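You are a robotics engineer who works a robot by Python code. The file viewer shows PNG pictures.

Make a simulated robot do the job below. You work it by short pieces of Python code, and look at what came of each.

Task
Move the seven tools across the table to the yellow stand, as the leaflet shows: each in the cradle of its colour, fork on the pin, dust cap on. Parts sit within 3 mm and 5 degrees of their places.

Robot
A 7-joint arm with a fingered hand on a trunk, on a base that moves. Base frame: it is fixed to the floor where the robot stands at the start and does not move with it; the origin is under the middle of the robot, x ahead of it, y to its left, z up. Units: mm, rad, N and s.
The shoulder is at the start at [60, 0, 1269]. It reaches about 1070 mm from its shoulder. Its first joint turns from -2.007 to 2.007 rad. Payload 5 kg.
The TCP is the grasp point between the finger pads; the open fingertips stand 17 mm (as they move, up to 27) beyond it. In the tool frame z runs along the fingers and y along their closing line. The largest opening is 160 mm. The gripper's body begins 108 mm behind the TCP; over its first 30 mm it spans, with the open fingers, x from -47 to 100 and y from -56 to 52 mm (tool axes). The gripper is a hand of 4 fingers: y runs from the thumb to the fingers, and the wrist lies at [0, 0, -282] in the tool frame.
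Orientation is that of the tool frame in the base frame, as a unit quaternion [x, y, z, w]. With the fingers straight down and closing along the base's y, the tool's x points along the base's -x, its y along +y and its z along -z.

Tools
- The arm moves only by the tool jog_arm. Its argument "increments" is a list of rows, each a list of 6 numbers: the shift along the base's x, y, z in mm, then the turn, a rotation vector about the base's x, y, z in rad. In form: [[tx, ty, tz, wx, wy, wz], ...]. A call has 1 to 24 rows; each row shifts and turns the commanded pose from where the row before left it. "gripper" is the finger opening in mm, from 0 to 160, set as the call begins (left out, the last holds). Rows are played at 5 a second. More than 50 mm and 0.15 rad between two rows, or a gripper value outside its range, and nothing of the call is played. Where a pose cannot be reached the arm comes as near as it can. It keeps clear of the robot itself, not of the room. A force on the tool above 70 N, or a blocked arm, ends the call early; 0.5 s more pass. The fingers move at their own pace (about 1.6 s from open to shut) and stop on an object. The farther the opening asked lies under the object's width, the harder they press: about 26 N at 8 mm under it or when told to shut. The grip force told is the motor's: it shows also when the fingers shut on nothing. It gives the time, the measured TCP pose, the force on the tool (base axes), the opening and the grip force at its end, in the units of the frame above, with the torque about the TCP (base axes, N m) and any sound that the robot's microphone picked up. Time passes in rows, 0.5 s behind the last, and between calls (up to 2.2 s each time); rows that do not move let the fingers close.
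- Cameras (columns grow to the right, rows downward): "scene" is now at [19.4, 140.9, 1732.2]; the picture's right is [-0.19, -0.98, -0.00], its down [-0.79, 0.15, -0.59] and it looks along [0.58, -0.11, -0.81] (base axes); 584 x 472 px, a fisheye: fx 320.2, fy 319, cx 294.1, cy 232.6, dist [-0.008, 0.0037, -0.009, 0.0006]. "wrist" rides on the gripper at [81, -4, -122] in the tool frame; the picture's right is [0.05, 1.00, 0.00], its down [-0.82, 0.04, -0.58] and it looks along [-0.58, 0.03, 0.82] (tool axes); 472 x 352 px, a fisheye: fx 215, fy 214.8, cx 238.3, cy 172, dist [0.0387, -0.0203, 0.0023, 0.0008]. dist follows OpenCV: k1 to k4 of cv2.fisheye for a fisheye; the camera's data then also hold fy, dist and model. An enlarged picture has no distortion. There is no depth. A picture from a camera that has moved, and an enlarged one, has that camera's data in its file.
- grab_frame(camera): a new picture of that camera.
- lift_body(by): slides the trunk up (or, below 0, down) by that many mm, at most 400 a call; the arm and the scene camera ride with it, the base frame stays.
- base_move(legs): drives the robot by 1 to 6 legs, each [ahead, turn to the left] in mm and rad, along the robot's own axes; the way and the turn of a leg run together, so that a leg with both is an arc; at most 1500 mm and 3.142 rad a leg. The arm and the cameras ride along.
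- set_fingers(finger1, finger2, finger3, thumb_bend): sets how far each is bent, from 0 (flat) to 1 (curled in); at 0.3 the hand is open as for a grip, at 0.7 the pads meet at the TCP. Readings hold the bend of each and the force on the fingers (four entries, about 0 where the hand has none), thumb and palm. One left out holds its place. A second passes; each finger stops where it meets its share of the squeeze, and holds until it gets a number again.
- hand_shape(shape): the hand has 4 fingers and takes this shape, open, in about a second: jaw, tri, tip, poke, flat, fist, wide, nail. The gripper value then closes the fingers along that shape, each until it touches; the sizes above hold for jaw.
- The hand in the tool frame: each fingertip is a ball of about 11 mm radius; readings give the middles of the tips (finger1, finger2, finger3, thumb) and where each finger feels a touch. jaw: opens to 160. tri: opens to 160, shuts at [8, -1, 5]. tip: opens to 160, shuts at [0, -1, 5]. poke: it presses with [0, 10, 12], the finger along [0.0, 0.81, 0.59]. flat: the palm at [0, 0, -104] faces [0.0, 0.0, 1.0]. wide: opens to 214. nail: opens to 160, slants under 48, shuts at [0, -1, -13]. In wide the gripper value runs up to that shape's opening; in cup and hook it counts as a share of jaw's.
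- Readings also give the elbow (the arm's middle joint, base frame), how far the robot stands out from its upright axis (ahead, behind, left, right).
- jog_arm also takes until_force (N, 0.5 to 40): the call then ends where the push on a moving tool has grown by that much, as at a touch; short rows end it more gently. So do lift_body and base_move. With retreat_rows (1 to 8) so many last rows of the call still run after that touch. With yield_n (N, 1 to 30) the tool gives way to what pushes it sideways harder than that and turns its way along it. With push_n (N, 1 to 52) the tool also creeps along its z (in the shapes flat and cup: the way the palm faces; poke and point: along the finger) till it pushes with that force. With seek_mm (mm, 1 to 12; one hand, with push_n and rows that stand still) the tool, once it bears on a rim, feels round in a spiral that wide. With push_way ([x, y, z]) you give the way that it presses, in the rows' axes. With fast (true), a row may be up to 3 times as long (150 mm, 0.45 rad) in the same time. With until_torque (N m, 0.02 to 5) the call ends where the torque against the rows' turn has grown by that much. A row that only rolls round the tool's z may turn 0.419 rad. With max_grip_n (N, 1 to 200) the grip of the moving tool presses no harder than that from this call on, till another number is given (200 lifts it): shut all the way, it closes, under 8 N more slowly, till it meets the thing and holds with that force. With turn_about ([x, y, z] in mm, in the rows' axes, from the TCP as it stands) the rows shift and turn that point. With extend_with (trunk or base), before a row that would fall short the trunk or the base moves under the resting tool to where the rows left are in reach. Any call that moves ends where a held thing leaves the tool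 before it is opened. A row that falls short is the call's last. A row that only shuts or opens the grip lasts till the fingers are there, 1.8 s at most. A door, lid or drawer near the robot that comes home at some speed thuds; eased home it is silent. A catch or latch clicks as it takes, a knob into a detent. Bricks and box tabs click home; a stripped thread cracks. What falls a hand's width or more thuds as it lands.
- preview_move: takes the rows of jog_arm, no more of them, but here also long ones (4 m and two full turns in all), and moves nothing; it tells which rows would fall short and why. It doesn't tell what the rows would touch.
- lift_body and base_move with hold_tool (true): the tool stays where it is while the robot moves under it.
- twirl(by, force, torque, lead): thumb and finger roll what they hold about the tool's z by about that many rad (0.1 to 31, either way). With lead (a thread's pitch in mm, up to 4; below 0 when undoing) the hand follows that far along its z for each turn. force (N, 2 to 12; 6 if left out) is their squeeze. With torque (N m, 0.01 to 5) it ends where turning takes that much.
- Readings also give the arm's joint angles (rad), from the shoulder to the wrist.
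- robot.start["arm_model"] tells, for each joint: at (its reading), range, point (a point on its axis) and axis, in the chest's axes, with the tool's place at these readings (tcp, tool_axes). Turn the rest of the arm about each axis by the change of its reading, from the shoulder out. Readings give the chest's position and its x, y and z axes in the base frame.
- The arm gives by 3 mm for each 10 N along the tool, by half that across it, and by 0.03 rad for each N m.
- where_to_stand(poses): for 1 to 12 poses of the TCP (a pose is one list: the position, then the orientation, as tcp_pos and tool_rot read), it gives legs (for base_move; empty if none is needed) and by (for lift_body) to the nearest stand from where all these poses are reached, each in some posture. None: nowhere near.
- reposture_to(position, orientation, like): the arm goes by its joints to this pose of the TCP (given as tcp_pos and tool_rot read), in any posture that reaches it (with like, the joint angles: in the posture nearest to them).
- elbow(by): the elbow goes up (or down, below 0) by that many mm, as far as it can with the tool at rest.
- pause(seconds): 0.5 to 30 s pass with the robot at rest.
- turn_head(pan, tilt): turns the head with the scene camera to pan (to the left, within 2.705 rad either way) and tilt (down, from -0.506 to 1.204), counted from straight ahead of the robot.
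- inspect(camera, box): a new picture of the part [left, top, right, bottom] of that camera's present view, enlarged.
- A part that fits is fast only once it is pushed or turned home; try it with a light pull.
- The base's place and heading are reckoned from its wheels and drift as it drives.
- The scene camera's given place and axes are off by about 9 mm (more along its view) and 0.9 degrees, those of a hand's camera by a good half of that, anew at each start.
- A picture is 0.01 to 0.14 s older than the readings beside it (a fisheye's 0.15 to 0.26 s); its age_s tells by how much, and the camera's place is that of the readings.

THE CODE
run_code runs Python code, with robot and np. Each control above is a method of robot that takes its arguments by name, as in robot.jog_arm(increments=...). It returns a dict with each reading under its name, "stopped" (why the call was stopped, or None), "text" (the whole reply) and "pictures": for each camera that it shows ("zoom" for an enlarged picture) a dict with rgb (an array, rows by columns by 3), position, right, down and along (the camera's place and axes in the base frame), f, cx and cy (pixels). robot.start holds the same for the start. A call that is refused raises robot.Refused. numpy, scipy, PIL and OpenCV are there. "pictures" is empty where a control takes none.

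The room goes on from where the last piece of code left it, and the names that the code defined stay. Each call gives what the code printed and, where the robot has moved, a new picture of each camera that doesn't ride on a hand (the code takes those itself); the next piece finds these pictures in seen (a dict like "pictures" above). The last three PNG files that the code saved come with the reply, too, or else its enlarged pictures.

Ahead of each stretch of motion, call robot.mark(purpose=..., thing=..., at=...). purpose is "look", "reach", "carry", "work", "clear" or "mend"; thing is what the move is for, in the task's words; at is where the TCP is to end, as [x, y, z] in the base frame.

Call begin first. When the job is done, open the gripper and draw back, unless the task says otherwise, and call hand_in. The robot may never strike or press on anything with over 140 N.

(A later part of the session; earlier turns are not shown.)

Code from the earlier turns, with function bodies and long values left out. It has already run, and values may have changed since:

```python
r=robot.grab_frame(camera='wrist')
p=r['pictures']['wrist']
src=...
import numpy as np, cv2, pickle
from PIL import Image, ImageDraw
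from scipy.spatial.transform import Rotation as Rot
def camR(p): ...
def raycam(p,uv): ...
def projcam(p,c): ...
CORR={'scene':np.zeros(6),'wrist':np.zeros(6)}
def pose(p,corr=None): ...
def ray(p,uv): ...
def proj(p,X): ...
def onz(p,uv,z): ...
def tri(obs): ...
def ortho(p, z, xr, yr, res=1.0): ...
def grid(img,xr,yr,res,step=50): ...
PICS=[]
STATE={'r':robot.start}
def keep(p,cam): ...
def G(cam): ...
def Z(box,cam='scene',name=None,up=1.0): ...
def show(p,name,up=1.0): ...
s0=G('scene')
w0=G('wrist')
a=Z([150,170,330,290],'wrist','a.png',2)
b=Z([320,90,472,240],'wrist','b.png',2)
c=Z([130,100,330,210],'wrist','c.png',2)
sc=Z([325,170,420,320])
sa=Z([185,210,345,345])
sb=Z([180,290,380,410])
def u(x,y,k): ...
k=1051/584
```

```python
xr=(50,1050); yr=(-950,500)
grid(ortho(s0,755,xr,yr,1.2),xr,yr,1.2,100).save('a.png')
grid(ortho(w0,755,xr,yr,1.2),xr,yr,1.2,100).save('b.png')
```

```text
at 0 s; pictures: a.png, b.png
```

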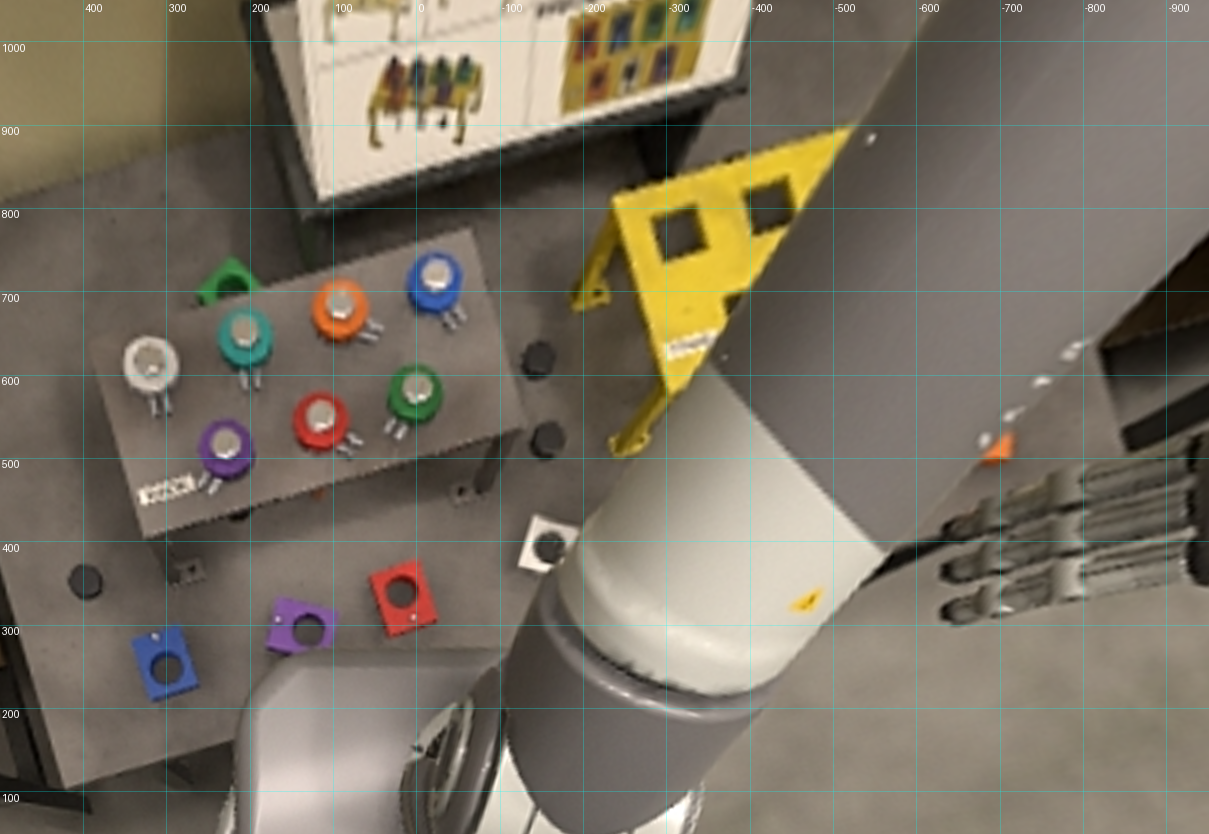

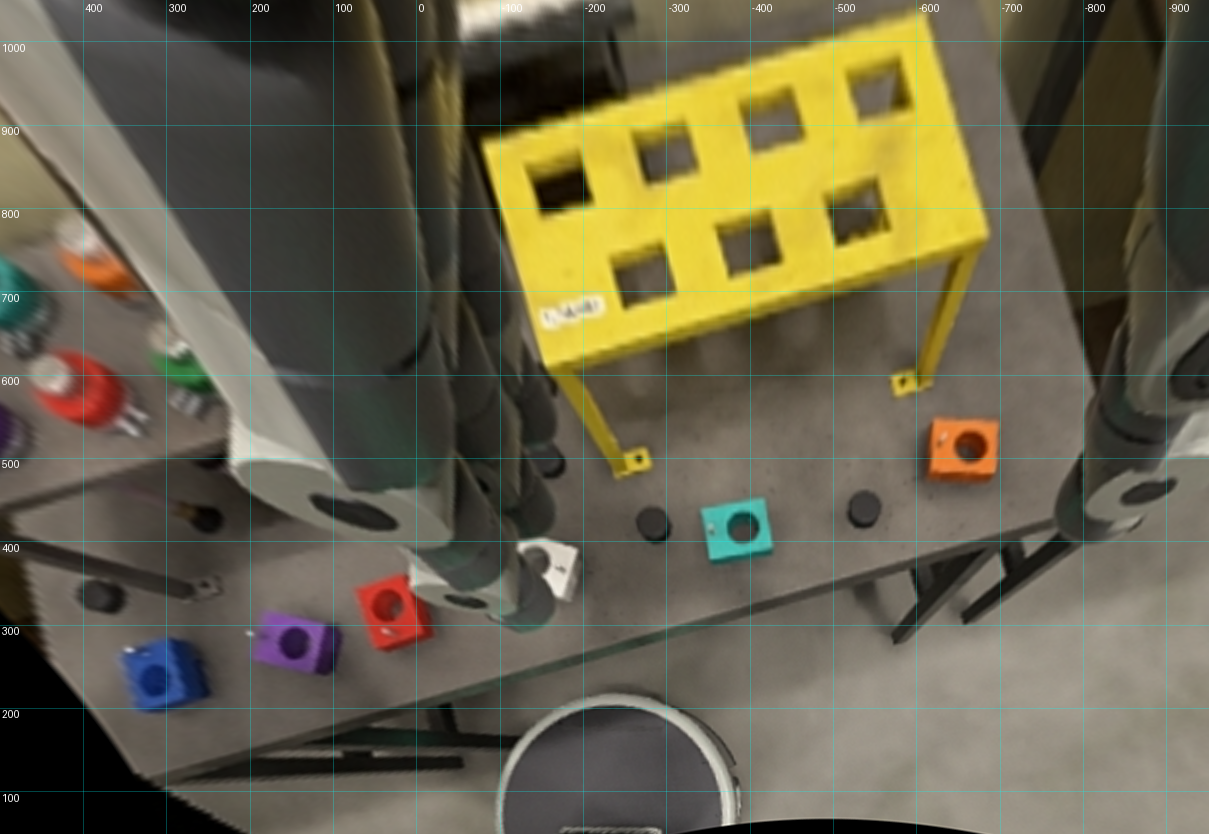

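```python
src2=r'''
def Rdown(psi):
    return Rot.from_euler('z',psi,degrees=True)*Rot.from_quat([0,1,0,0])
def yaw_of(q):
    R=Rot.from_quat(q).as_matrix(); return np.degrees(np.arctan2(-R[0,1],R[1,1]))
AM=robot.start['arm_model']
def fk(q):
    R=np.eye(3); t=np.zeros(3); pts=[]; ax=[]
    for i in range(7):
        p=np.array(AM['point'][i]); a=np.array(AM['axis'][i]); a=a/np.linalg.norm(a)
        pts.append(R@p+t); ax.append(R@a)
        Ri=Rot.from_rotvec(a*(q[i]-AM['at'][i])).as_matrix()
        t=R@(p-Ri@p)+t; R=R@Ri
    return R@np.array(AM['tcp'])+t, R@np.array(AM['tool_axes']).T, np.array(pts), np.array(ax)
'''
exec(src2)
for q in ([0,0,0,0,0,0,0],[0,0.8,0,1.5,0,0.84,0]):
    P,R,pts,ax=fk(q); print(P,'\n',R,'\n',pts)
def PS(x,y,z,psi): return [x,y,z]+list(Rdown(psi).as_quat())
poses=[PS(700,220,775,15),PS(730,-521,1100,15),PS(855,-378,765,15),PS(510,-655,775,0),PS(350,395,765,15),PS(390,-160,775,78),PS(330,15,775,20),PS(415,-385,775,0),PS(250,300,775,15)]
print(robot.where_to_stand(poses=poses)['text'])
```

```text
[  59.79    0.15 1061.69] 
 [[ 0. -1. -0.]
 [ 1.  0. -0.]
 [ 0. -0.  1.]] 
 [[ 60.     0.1  -99.9 ]
 [ 60.     0.1    0.1 ]
 [ 59.95   0.13 116.16]
 [ 99.51   0.15 386.91]
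 [ 59.92   0.14 512.74]
 [ 59.86   0.2  779.99]
 [ 59.81   0.14 849.99]]
[ 721.25   40.71 -267.42] 
 [[ 0.36  0.93  0.13]
 [ 0.92 -0.37  0.14]
 [ 0.18  0.07 -0.98]] 
 [[ 60.     0.1  -99.9 ]
 [ 60.     0.1    0.1 ]
 [143.22   0.13  80.99]
 [365.01   0.16 241.25]
 [485.21   0.15 186.94]
 [684.54   0.21   8.92]
 [693.68  10.21 -59.75]]
legs: [[0.0, -0.588], [270.4, 0.0], [0.0, 0.588]]
by: 100.0
at 0 s; pictures: scene
```

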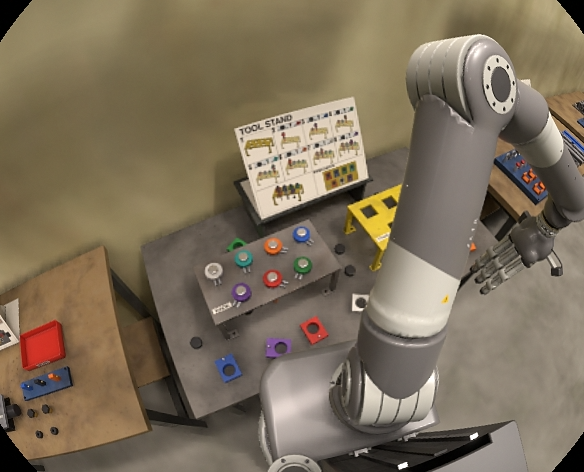

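```python
z1=Z([290,305,340,355],'scene','a.png',1.7)
z2=Z([250,250,300,300],'scene','b.png',1.7)
z3=Z([395,165,472,225],'wrist','c.png',2)
```

```text
at 0 s; pictures: a.png, b.png, c.png
```

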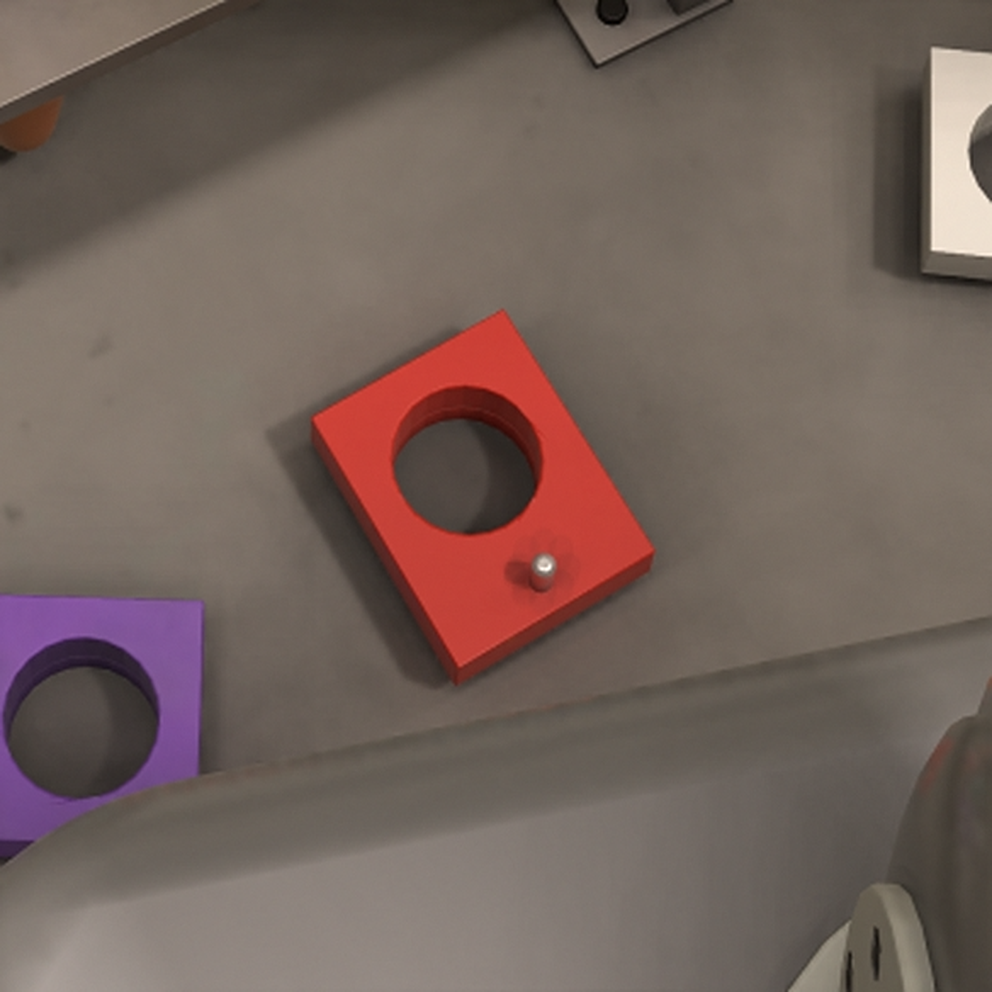

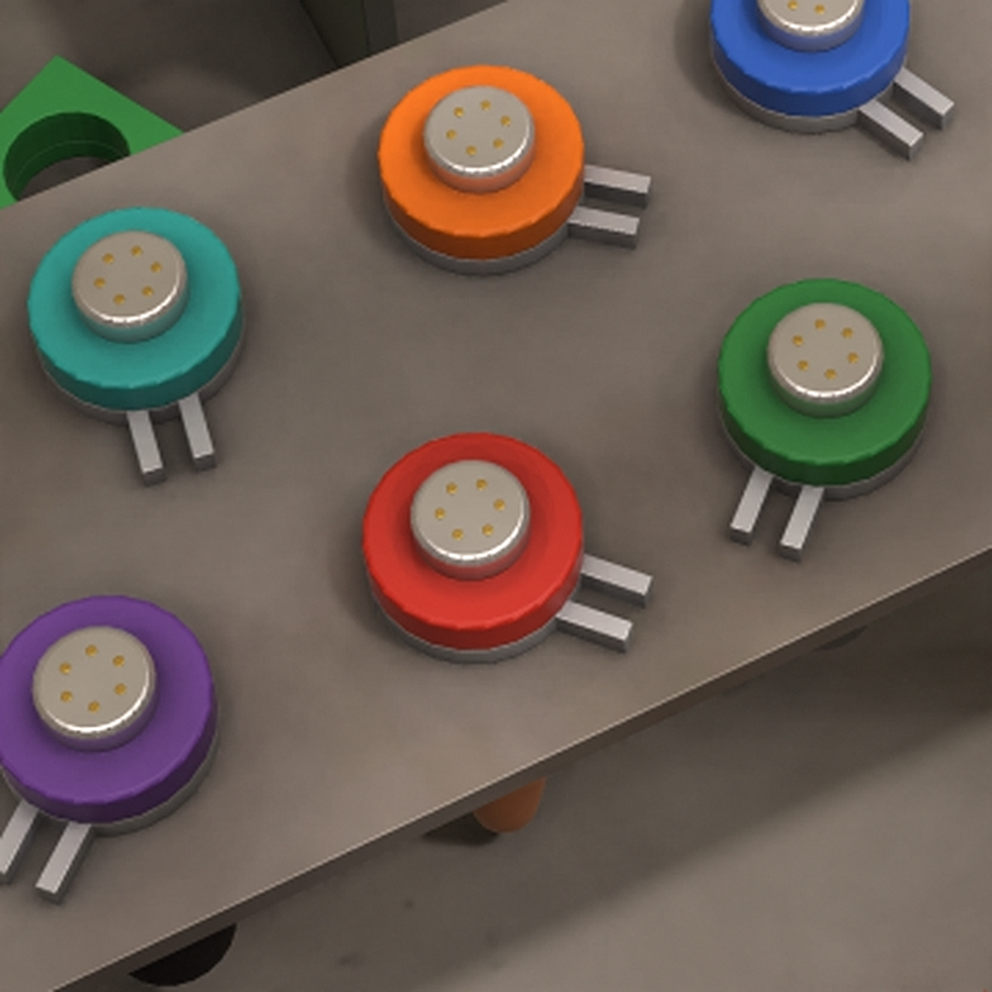

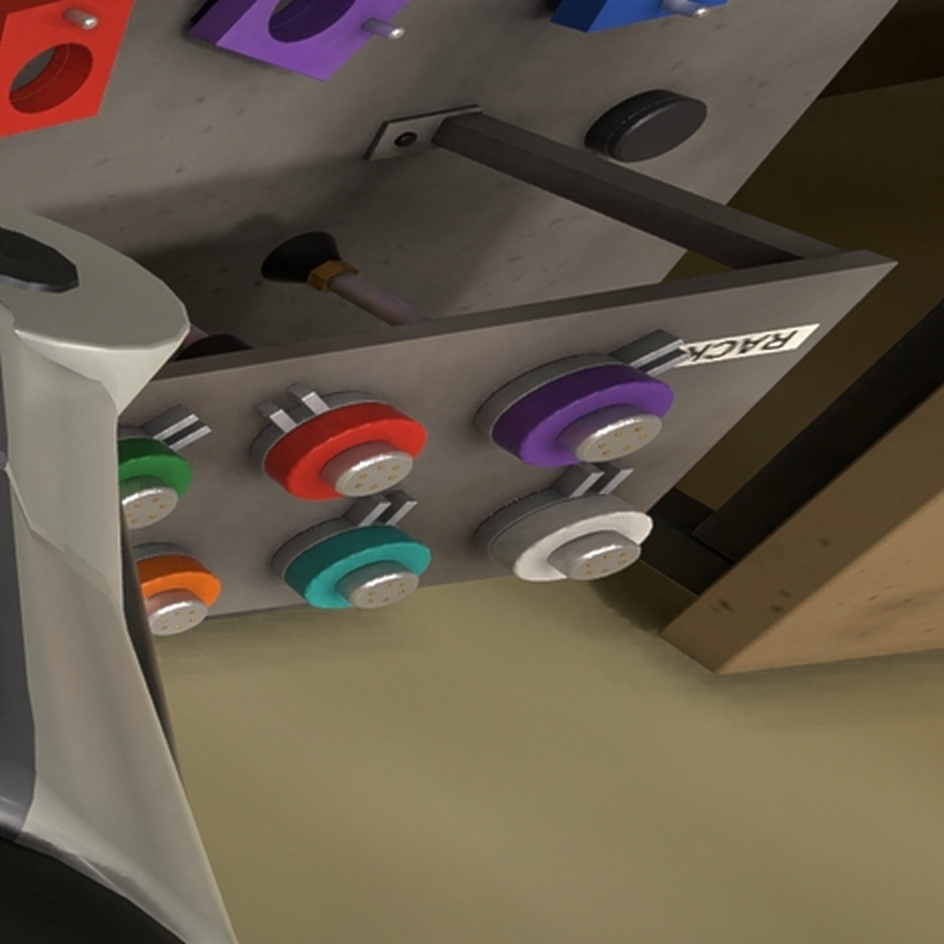

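```python
z4=Z([232,120,306,174],'wrist','a.png',2)
z5=Z([135,140,215,195],'wrist','b.png',2)
z6=Z([385,100,445,150],'wrist','c.png',2)
```

```text
at 0 s; pictures: a.png, b.png, c.png
```

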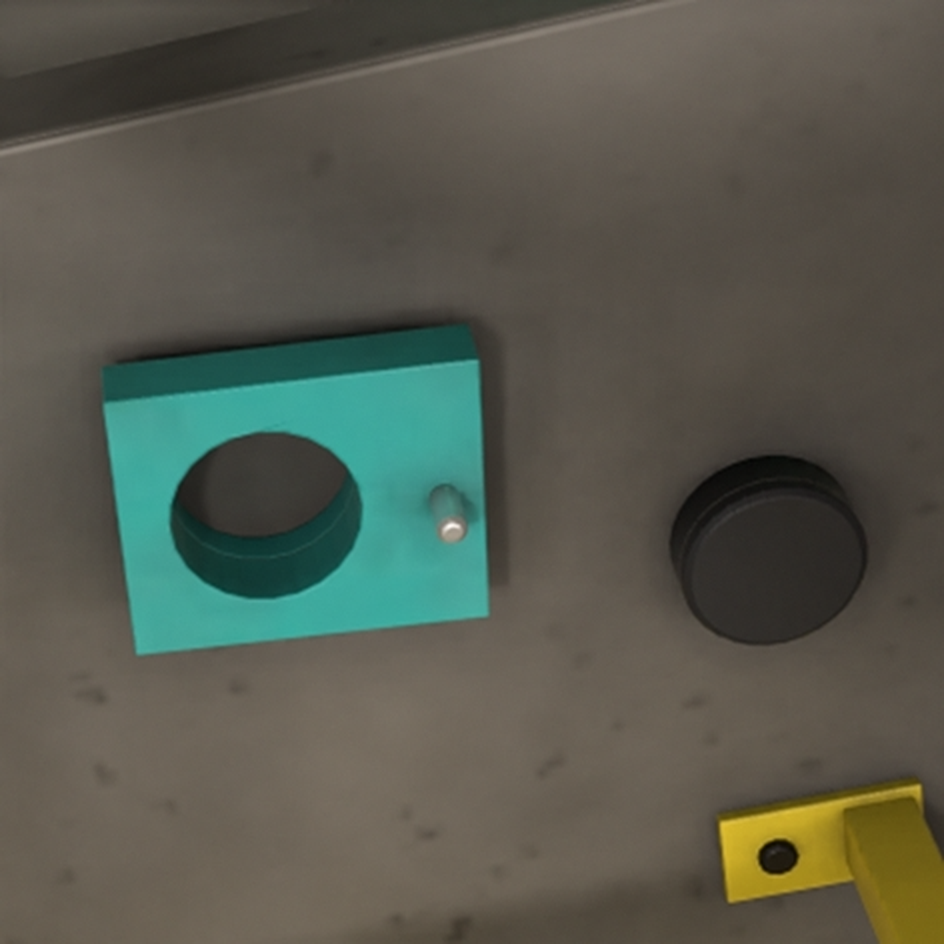

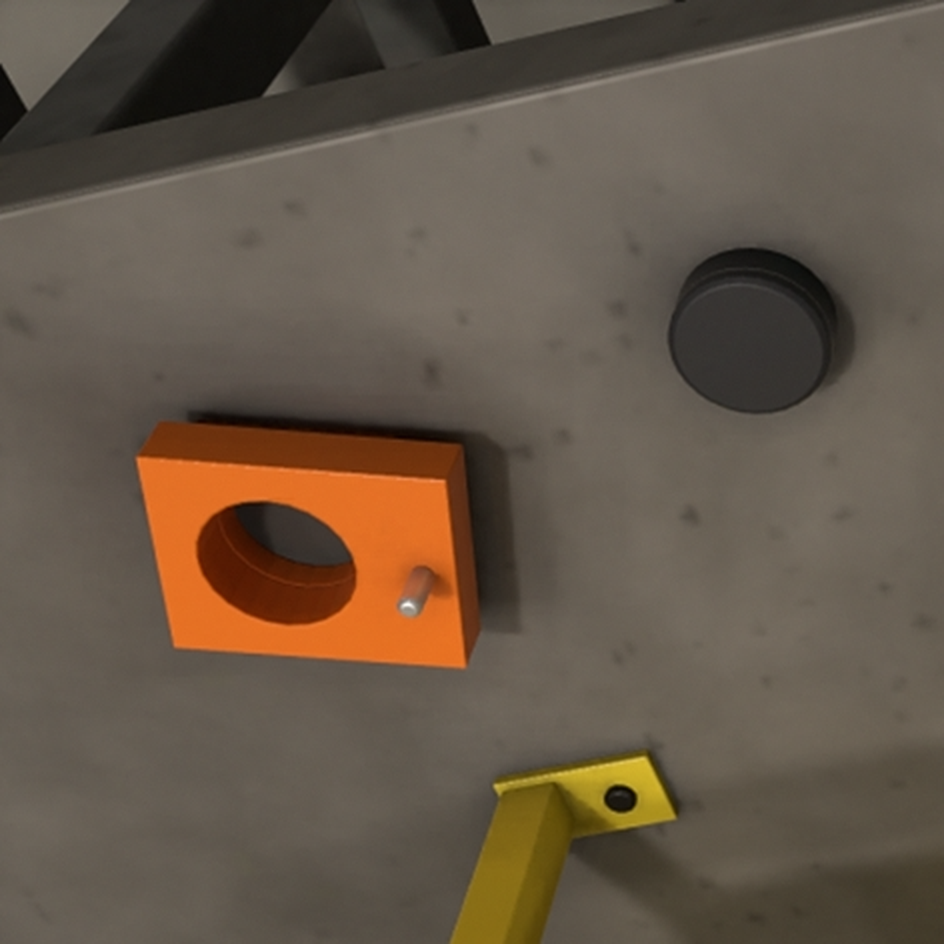

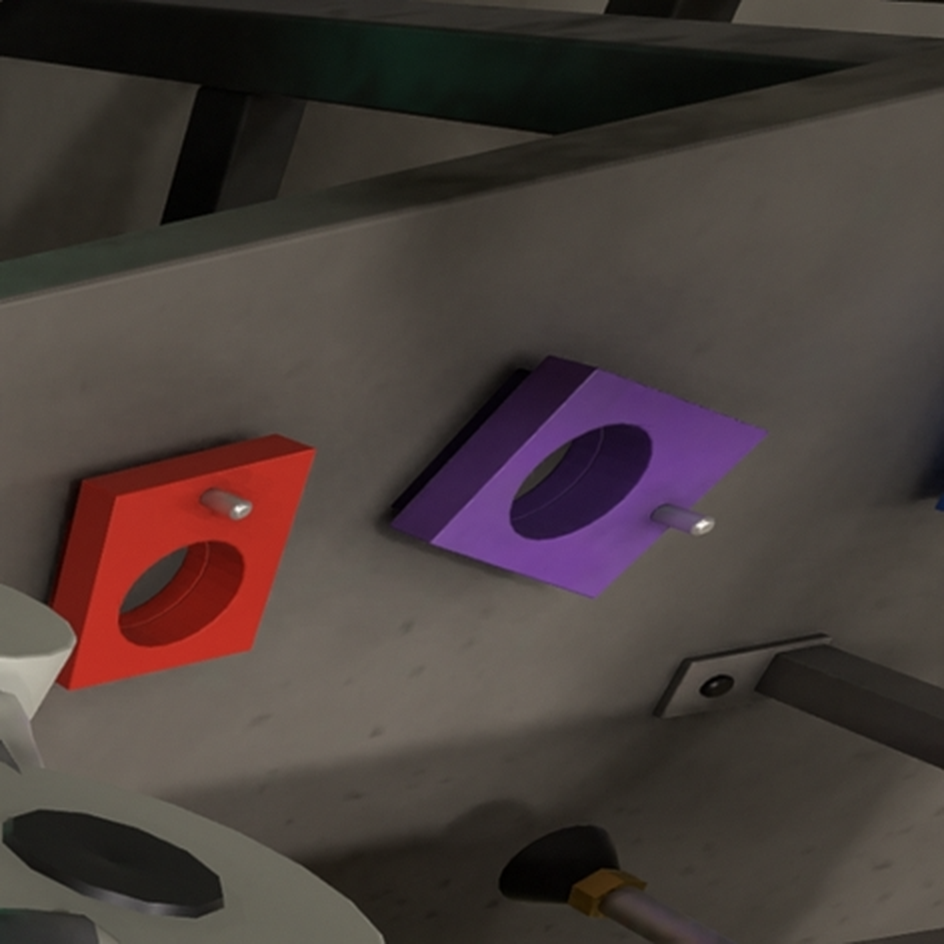

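```python
def vert(p,uv_top,z_top,uv_other):
    X=onz(p,uv_top,z_top); o,d=ray(p,uv_other); d=d[0]
    t=((X[:2]-o[:2])@d[:2])/(d[:2]@d[:2]); return (o+t*d)[2]-z_top
zt=776
C=onz(z4,[u(104,403,2),u(479,360,2),u(489,616,2),u(136,655,2)],zt); print(C, np.linalg.norm(C-np.roll(C,1,0),axis=1))
print('block h',vert(z4,u(479,360,2),zt,u(468,324,2)),'pin',vert(z4,u(445,498,2),zt,u(453,528,2)), onz(z4,u(445,498,2),zt))
H=onz(z4,[u(171,514,2),u(361,514,2),u(266,432,2),u(266,598,2)],zt); print(H,H.mean(0))
print('bore',vert(z4,u(266,598,2),zt,u(266,557,2)),vert(z4,u(266,598,2),zt,u(266,537,2)))
K=onz(z4,[u(681,566,2),u(866,566,2),u(773,488,2),u(773,644,2)],766); print(K, vert(z4,u(773,488,2),766,u(762,455,2)))
k=992/584
K=onz(z2,[u(364,530,k),u(583,530,k),u(473,433,k),u(473,628,k)],922); print('collar',K,np.linalg.norm(K[0]-K[1]),np.linalg.norm(K[2]-K[3]))
print(vert(z2,u(473,628,k),922,u(474,648,k)),vert(z2,u(473,628,k),922,u(474,663,k)))
K=onz(z2,[u(412,513,k),u(530,513,k)],932); print('boss',np.linalg.norm(K[0]-K[1]))
K=onz(z2,[u(652,579,k),u(646,598,k),u(632,622,k),u(626,641,k)],906); print('fork',K,np.linalg.norm(K[1:]-K[:-1],axis=1))
S=onz(a,[u(844,552,2),u(846,323,2),u(110,444,2),u(240,633,2)],892); print(S,np.linalg.norm(S-np.roll(S,1,0),axis=1))
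for h in ([(794,533),(710,544),(706,497),(792,486)],[(637,554),(559,564),(545,520),(629,509)],[(341,595),(269,604),(243,564),(319,554)],[(702,445),(613,457),(602,400),(694,388)]):
    S=onz(a,[u(*x,2) for x in h],892); print(S.mean(0),np.linalg.norm(S-np.roll(S,1,0),axis=1))
```

```text
[[ 383.92 -425.56  776.  ]
 [ 371.03 -353.72  776.  ]
 [ 428.42 -343.63  776.  ]
 [ 441.61 -415.64  776.  ]] [58.54 72.98 58.28 73.2 ]
block h -16.221847600458887 pin 12.192673639097052 [ 401.45 -356.31  776.  ]
[[ 407.89 -410.74  776.  ]
 [ 405.94 -372.66  776.  ]
 [ 388.6  -393.39  776.  ]
 [ 426.47 -389.89  776.  ]] [ 407.23 -391.67  776.  ]
bore -16.432818038906817 -24.744484612874203
[[ 420.33 -303.39  766.  ]
 [ 418.36 -265.02  766.  ]
 [ 401.17 -288.04  766.  ]
 [ 438.26 -280.42  766.  ]] -13.598706182186788
collar [[458.96 144.4  922.  ]
 [448.64  91.65 922.  ]
 [480.68 113.99 922.  ]
 [427.62 122.2  922.  ]] 53.74462157786777 53.68955483029026
-10.652975633986216 -18.72103160902202
boss 28.688132933145603
fork [[440.4   76.2  906.  ]
 [435.55  78.6  906.  ]
 [429.77  83.17 906.  ]
 [425.    85.53 906.  ]] [5.41 7.36 5.33]
[[ 673.   -180.57  892.  ]
 [ 480.58 -234.19  892.  ]
 [ 593.03 -614.8   892.  ]
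 [ 785.73 -559.06  892.  ]] [394.92 199.75 396.88 200.6 ]
[ 639.42 -246.33  892.  ] [46.53 50.23 47.32 49.07]
[ 665.82 -336.94  892.  ] [46.4  48.62 46.68 50.08]
[ 720.65 -520.3   892.  ] [46.38 48.7  46.34 49.43]
[ 560.36 -317.77  892.  ] [47.47 49.44 48.31 48.51]
at 0 s; pictures: none, as the robot has not moved
```

```python
def cur():
    r=STATE['r']; return np.array(r['tcp_pos'],float), Rot.from_quat(r['tool_rot'])
def prev(wps,start=None,psi0=None):
    P,R=cur(); psi=yaw_of(R.as_quat()) if psi0 is None else psi0
    rows=[]
    for w in wps:
        d=np.array(w[:3])-P; dp=np.radians(w[3]-psi); rows.append(list(d)+[0,0,dp]); P=np.array(w[:3],float); psi=w[3]
    return robot.preview_move(increments=rows)
r=prev([(450,0,1000,0)]+[(450,0,1000,p) for p in range(30,331,30)]); print(r['text']); print(r.keys())
r=prev([(450,0,1000,0)]+[(450,0,1000,-p) for p in range(15,181,15)]); print(r['text'])
```

```text
every row is in reach
fingertips at the last pose, as now bent (base frame): [[470.0, 92.0, 992.0], [496.0, 77.0, 992.0], [522.0, 62.0, 992.0], [405.0, -81.0, 995.0]]
dict_keys(['stopped', 'text', 'every row is in reach', 'fingertips at the last pose, as now bent (base frame)', 'pictures'])
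would fall short: row 3, 4, 5, 6, 7, 8, 9, 10, 11, 12, 13 (row 3: the arm would meet the robot's body; short by 0.0 mm and 0.262 rad; another posture of the arm reaches the last pose; with extend_with the robot looks for a place from which the rows are in reach)
fingertips at the last pose, as now bent (base frame): [[481.0, -91.0, 992.0], [451.0, -91.0, 992.0], [421.0, -91.0, 992.0], [451.0, 91.0, 995.0]]
at 0 s; pictures: scene
```

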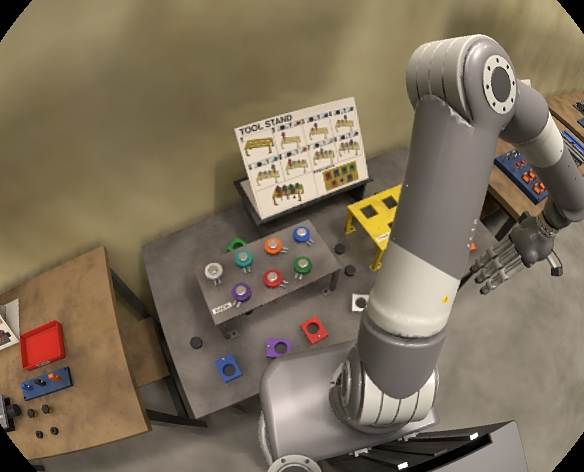

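```python
def T(name,wps):
    r=prev(wps); print(name,':',r['text'].split('\n')[0])
for dx in (0,25):
    print('dx',dx)
    def W(x,y,z,p): return (x+dx,y,z,p)
    mid=W(450,0,1050,180)
    pre=[(400,-300,1100,60),(450,0,1050,180)]
    T('red',pre+[W(292,195,900,183),W(292,195,780,183)])
    T('purple',pre+[W(291,320,900,63),W(291,320,780,63)])
    T('blue',pre+[W(350,400,1000,300),W(292,491,900,359),W(292,491,780,359)])
    T('white',pre+[W(302,11,900,242),W(302,11,780,242)])
    T('teal',pre+[W(266,-213,900,81),W(266,-213,780,81)])
    T('orange',pre+[W(284,-498,900,72),W(284,-498,780,72)])
    T('green',pre+[W(703,293,1000,140),W(703,293,780,140)])
    T('capA',pre+[W(414,556,1000,180),W(414,556,775,180)])
    T('capD',pre+[W(298,-118,900,180),W(298,-118,775,180)])
    T('capG',pre+[W(691,-325,1000,180),W(691,-325,775,180)])
    T('tealhole',pre+[W(532,-428,1110,180),W(532,-428,900,180)])
    T('whitetool',pre+[W(545,410,920,180),W(545,410,1110,180)])
```

```text
dx 0
red : every row is in reach
purple : would fall short: row 3, 4 (row 3: the arm would meet the robot's body; short by 14.0 mm and 0.07 rad; another posture of the arm reaches the last pose; with extend_with the robot looks for a place from which the rows are in reach)
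blue : every row is in reach
white : would fall short: row 3, 4 (row 3: joint 4 at its end (1 is at the shoulder); short by 76.0 mm and 0.384 rad; another posture of the arm reaches the last pose; with extend_with the robot looks for a place from which the rows are in reach)
teal : every row is in reach
orange : every row is in reach
green : every row is in reach
capA : every row is in reach
capD : would fall short: row 3, 4 (row 3: joint 4 at its end (1 is at the shoulder); short by 62.0 mm and 0.0 rad; another posture of the arm reaches the last pose; with extend_with the robot looks for a place from which the rows are in reach)
capG : every row is in reach
tealhole : every row is in reach
whitetool : every row is in reach
dx 25
red : every row is in reach
purple : would fall short: row 3 (row 3: the arm would meet the robot's body; short by 6.0 mm and 0.035 rad; another posture of the arm reaches the last pose; with extend_with the robot looks for a place from which the rows are in reach)
blue : every row is in reach
white : would fall short: row 3 (row 3: joint 4 at its end (1 is at the shoulder); short by 37.0 mm and 0.209 rad; another posture of the arm reaches the last pose; with extend_with the robot looks for a place from which the rows are in reach)
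teal : every row is in reach
orange : every row is in reach
green : every row is in reach
capA : every row is in reach
capD : every row is in reach
capG : every row is in reach
tealhole : every row is in reach
whitetool : every row is in reach
at 0 s; pictures: scene
```

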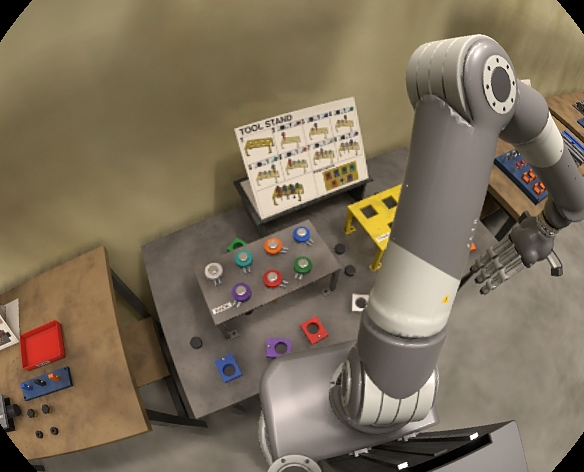

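```python
for q4 in (0.035,0.2,0.4,0.6,2.4,2.565):
    P,R,pts,ax=fk([0,0.8,0,q4,0,0.84,0]); print(q4,np.linalg.norm(pts[5]-pts[1]))
for dx in (45,65):
    print('dx',dx)
    def W(x,y,z,p): return (x+dx,y,z,p)
    pre=[(400,-300,1100,60),(450,0,1050,180)]
    T('purple',pre+[W(291,320,900,63),W(291,320,780,63)])
    T('white',pre+[W(302,11,900,242),W(302,11,780,242)])
    T('green',pre+[W(703,293,1000,140),W(703,293,780,140)])
    T('capD',pre+[W(298,-118,980,180),W(298,-118,775,180)])
    T('capG',pre+[W(691,-325,1000,180),W(691,-325,775,180)])
    T('tealhole',pre+[W(532,-428,1110,180),W(532,-428,900,180)])
Z([215,225,260,265],'scene','a.png',1.6)
Z([300,205,400,265],'scene','b.png',1.6)
```

```text
0.035 781.1523544279667
0.2 783.8926545567235
0.4 780.0667156031884
0.6 768.4471138563706
2.4 356.4176559567103
2.565 297.6818868399918
dx 45
purple : every row is in reach
white : every row is in reach
green : every row is in reach
capD : every row is in reach
capG : every row is in reach
tealhole : every row is in reach
dx 65
purple : every row is in reach
white : every row is in reach
green : would fall short: row 4 (row 4: the arm is stretched; short by 33.0 mm and 0.0 rad; the last pose is in reach with the trunk moved by -50.0 mm; with extend_with the robot looks for a place from which the rows are in reach)
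capD : every row is in reach
capG : would fall short: row 4 (row 4: the arm is stretched; short by 56.0 mm and 0.0 rad; the last pose is in reach with the trunk moved by -100.0 mm; with extend_with the robot looks for a place from which the rows are in reach)
tealhole : every row is in reach
at 0 s; pictures: scene, a.png, b.png
```

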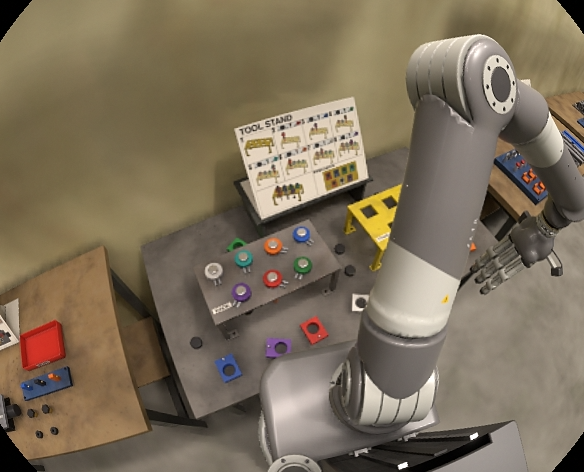

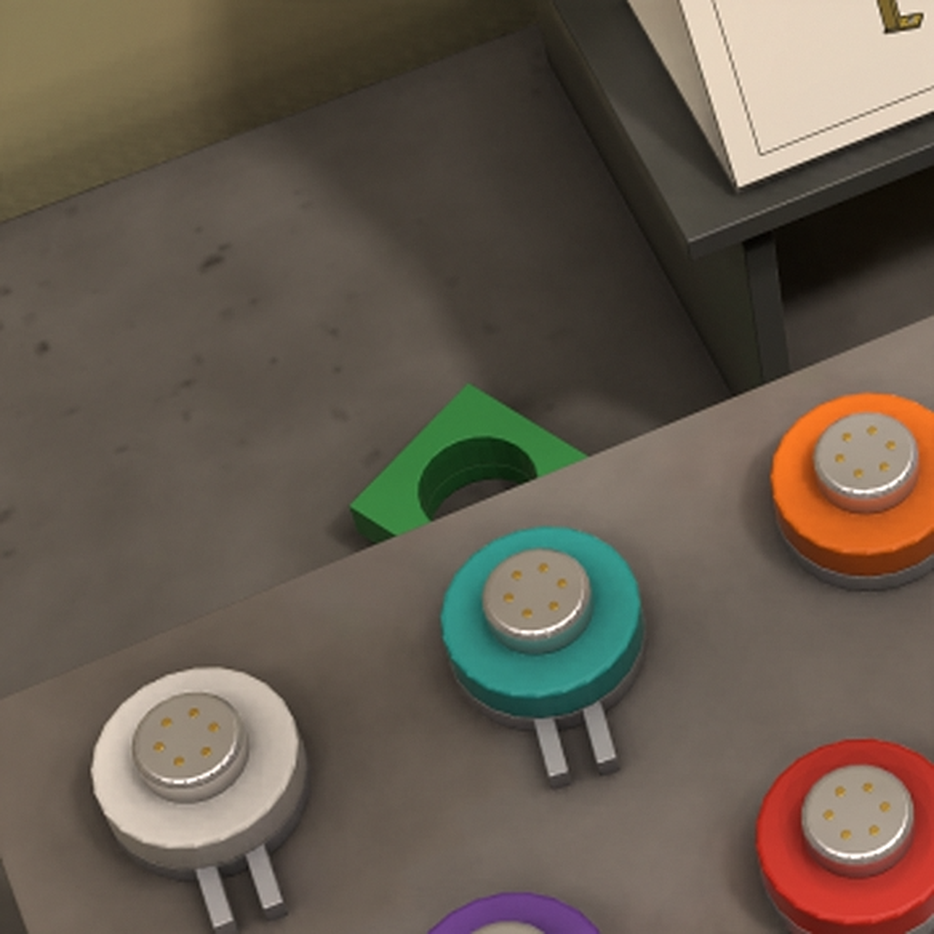

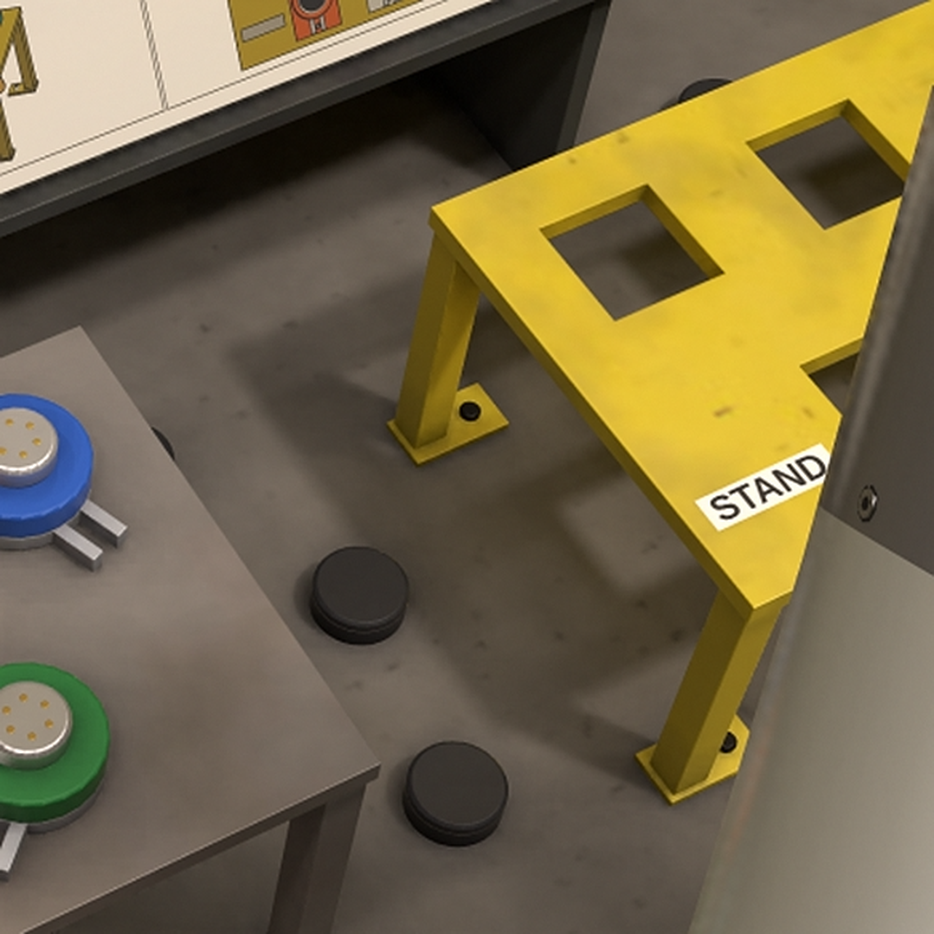

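```python
LOG=[]
def upd(r,quiet=False):
    if 'tcp_pos' in r: STATE['r']=r
    LOG.append({k:v for k,v in r.items() if k not in('pictures',)})
    if not quiet: rep(r)
    return r
def rep(r):
    R=Rot.from_quat(r['tool_rot']).as_matrix()
    print('t %.1f'%r['t'],'tcp',r['tcp_pos'],'yaw %.2f'%yaw_of(r['tool_rot']),'tilt',np.degrees(R[:2,2]).round(2),'F',r['force'],'T',r['ft_torque'],'gap',r['finger_gap'],'grip',r['grip_force'],'| stopped:',r['stopped'])
    known={'stopped','text','t','tcp_pos','tool_rot','force','ft_torque','finger_gap','grip_force','shape','bend','finger forces','fingertips','joint angles','elbow','trunk travel left (down, up)','robot x, y, heading','stands out','chest position','chest axes','head pan, tilt','pictures'}
    ex={k:v for k,v in r.items() if k not in known}
    if ex: print('   extra',ex)
print(robot.mark(purpose='reach',thing='red cradle',at=[330,15,785]))
r=upd(robot.base_move(legs=[[0,-1.336],[272,0],[0,1.613]]))
print(r['text'])
s1=G('scene'); w1=G('wrist'); show(w1,'a.png',2)
```

```text
{'pictures': {}}
t 9.3 tcp [402.1, -629.9, 1115.7] yaw 14.48 tilt [-0.1  -0.13] F [0.3, 0.4, 0.4] T [-0.05, 0.05, -0.03] gap 160.2 grip 0.1 | stopped: None
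t: 9.3
tcp_pos: [402.1, -629.9, 1115.7]
tool_rot: [-0.126, 0.992, -0.001, -0.001]
force: [0.3, 0.4, 0.4]
ft_torque: [-0.05, 0.05, -0.03]
finger_gap: 160.2
grip_force: 0.1
shape: jaw
bend: [0.3, 0.3, 0.3, 0.3]
finger forces: [0.1, 0.0, 0.1, 0.0, 0.0, 0.0]
fingertips: [[29.6, 89.6, 7.2], [0.0, 89.9, 6.7], [-30.0, 90.7, 7.2], [-0.1, -92.2, 3.8]]
joint angles: [0.241, 0.6, -1.196, 1.998, 0.344, 1.187, 2.625]
elbow: [359.2, -283.3, 1582.3]
trunk travel left (down, up): [-878.0, 112.0]
robot x, y, heading: [67.8, -265.5, 0.258]
stands out: [353.0, 302.0, 345.0, 546.0]
chest position: [67.1, -265.0, 1269.1]
chest axes: [[0.9674, 0.2534, 0.0], [-0.2534, 0.9674, -0.0001], [0.0, 0.0001, 1.0]]
head pan, tilt: [-0.194, 0.939]
at 9 s; pictures: scene, a.png
```

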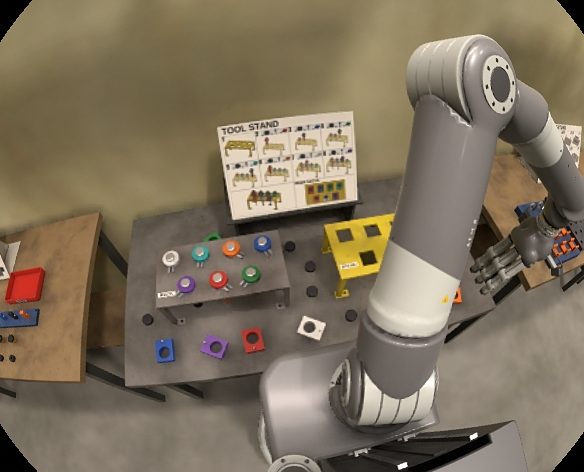

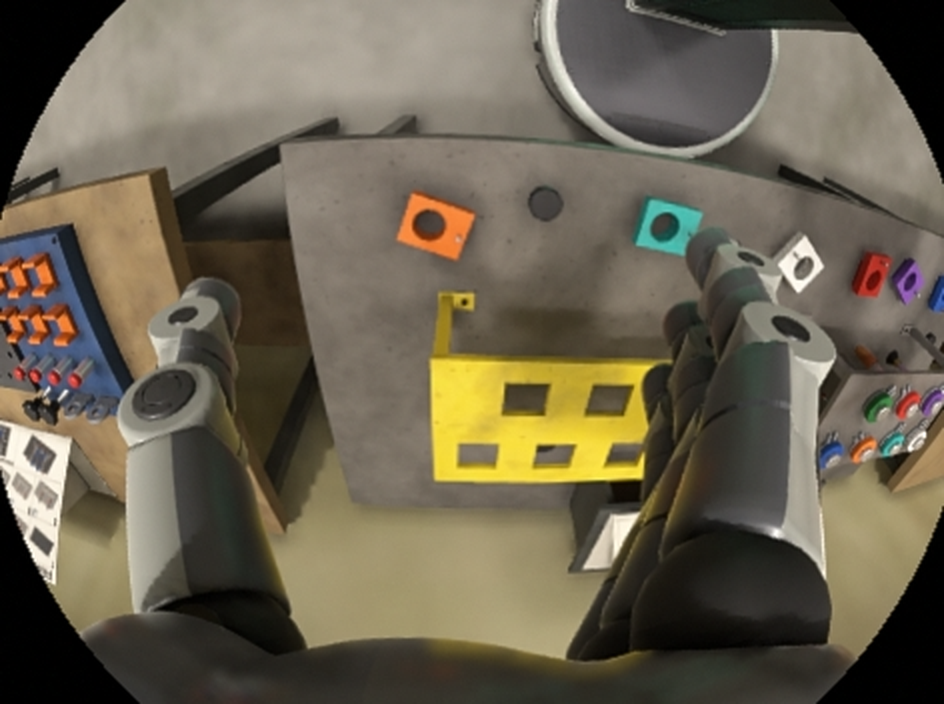

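```python
src3=r'''
def ZW(X,cam,size,name=None,up=1.0,full=None):
    "enlarged picture about world point X; size in px of the plain picture"
    f=full or FULL[cam]; uv=proj(f,X)[0]; H,W=f['rgb'].shape[:2]
    h=size/2; cx=min(max(uv[0],h),W-h); cy=min(max(uv[1],h),H-h)
    p=Z([cx-h,cy-h,cx+h,cy+h],cam,name,up); return p
FULL={}
def station(cams=('scene','wrist')):
    for c in cams: FULL[c]=G(c)
def sheet(ps,name,n=3,sz=None):
    ims=[p['rgb'] if isinstance(p,dict) else np.array(p) for p in ps]
    sz=sz or max(i.shape[0] for i in ims)
    m=(len(ims)+n-1)//n; S=Image.new('RGB',(n*sz,m*sz))
    for i,im in enumerate(ims):
        im=Image.fromarray(im); k=sz/max(im.size); S.paste(im.resize((int(im.width*k),int(im.height*k)),Image.LANCZOS),((i%n)*sz,(i//n)*sz))
    S.save(name)
'''
exec(src3)
station()
S1=[Z(b) for b in ([150,225,230,305],[215,220,295,300],[135,300,215,380],[195,300,275,380],[280,280,360,360],[275,220,355,300],[320,205,400,285],[425,260,505,340])]
sheet(S1,'a.png',3,480)
W1=[Z(b,'wrist') for b in ([190,80,290,180],[260,75,360,175],[205,160,295,250],[255,165,335,245],[385,105,465,185],[400,170,472,242])]
sheet(W1,'b.png',3,472)
```

```text
at 9 s; pictures: a.png, b.png
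```

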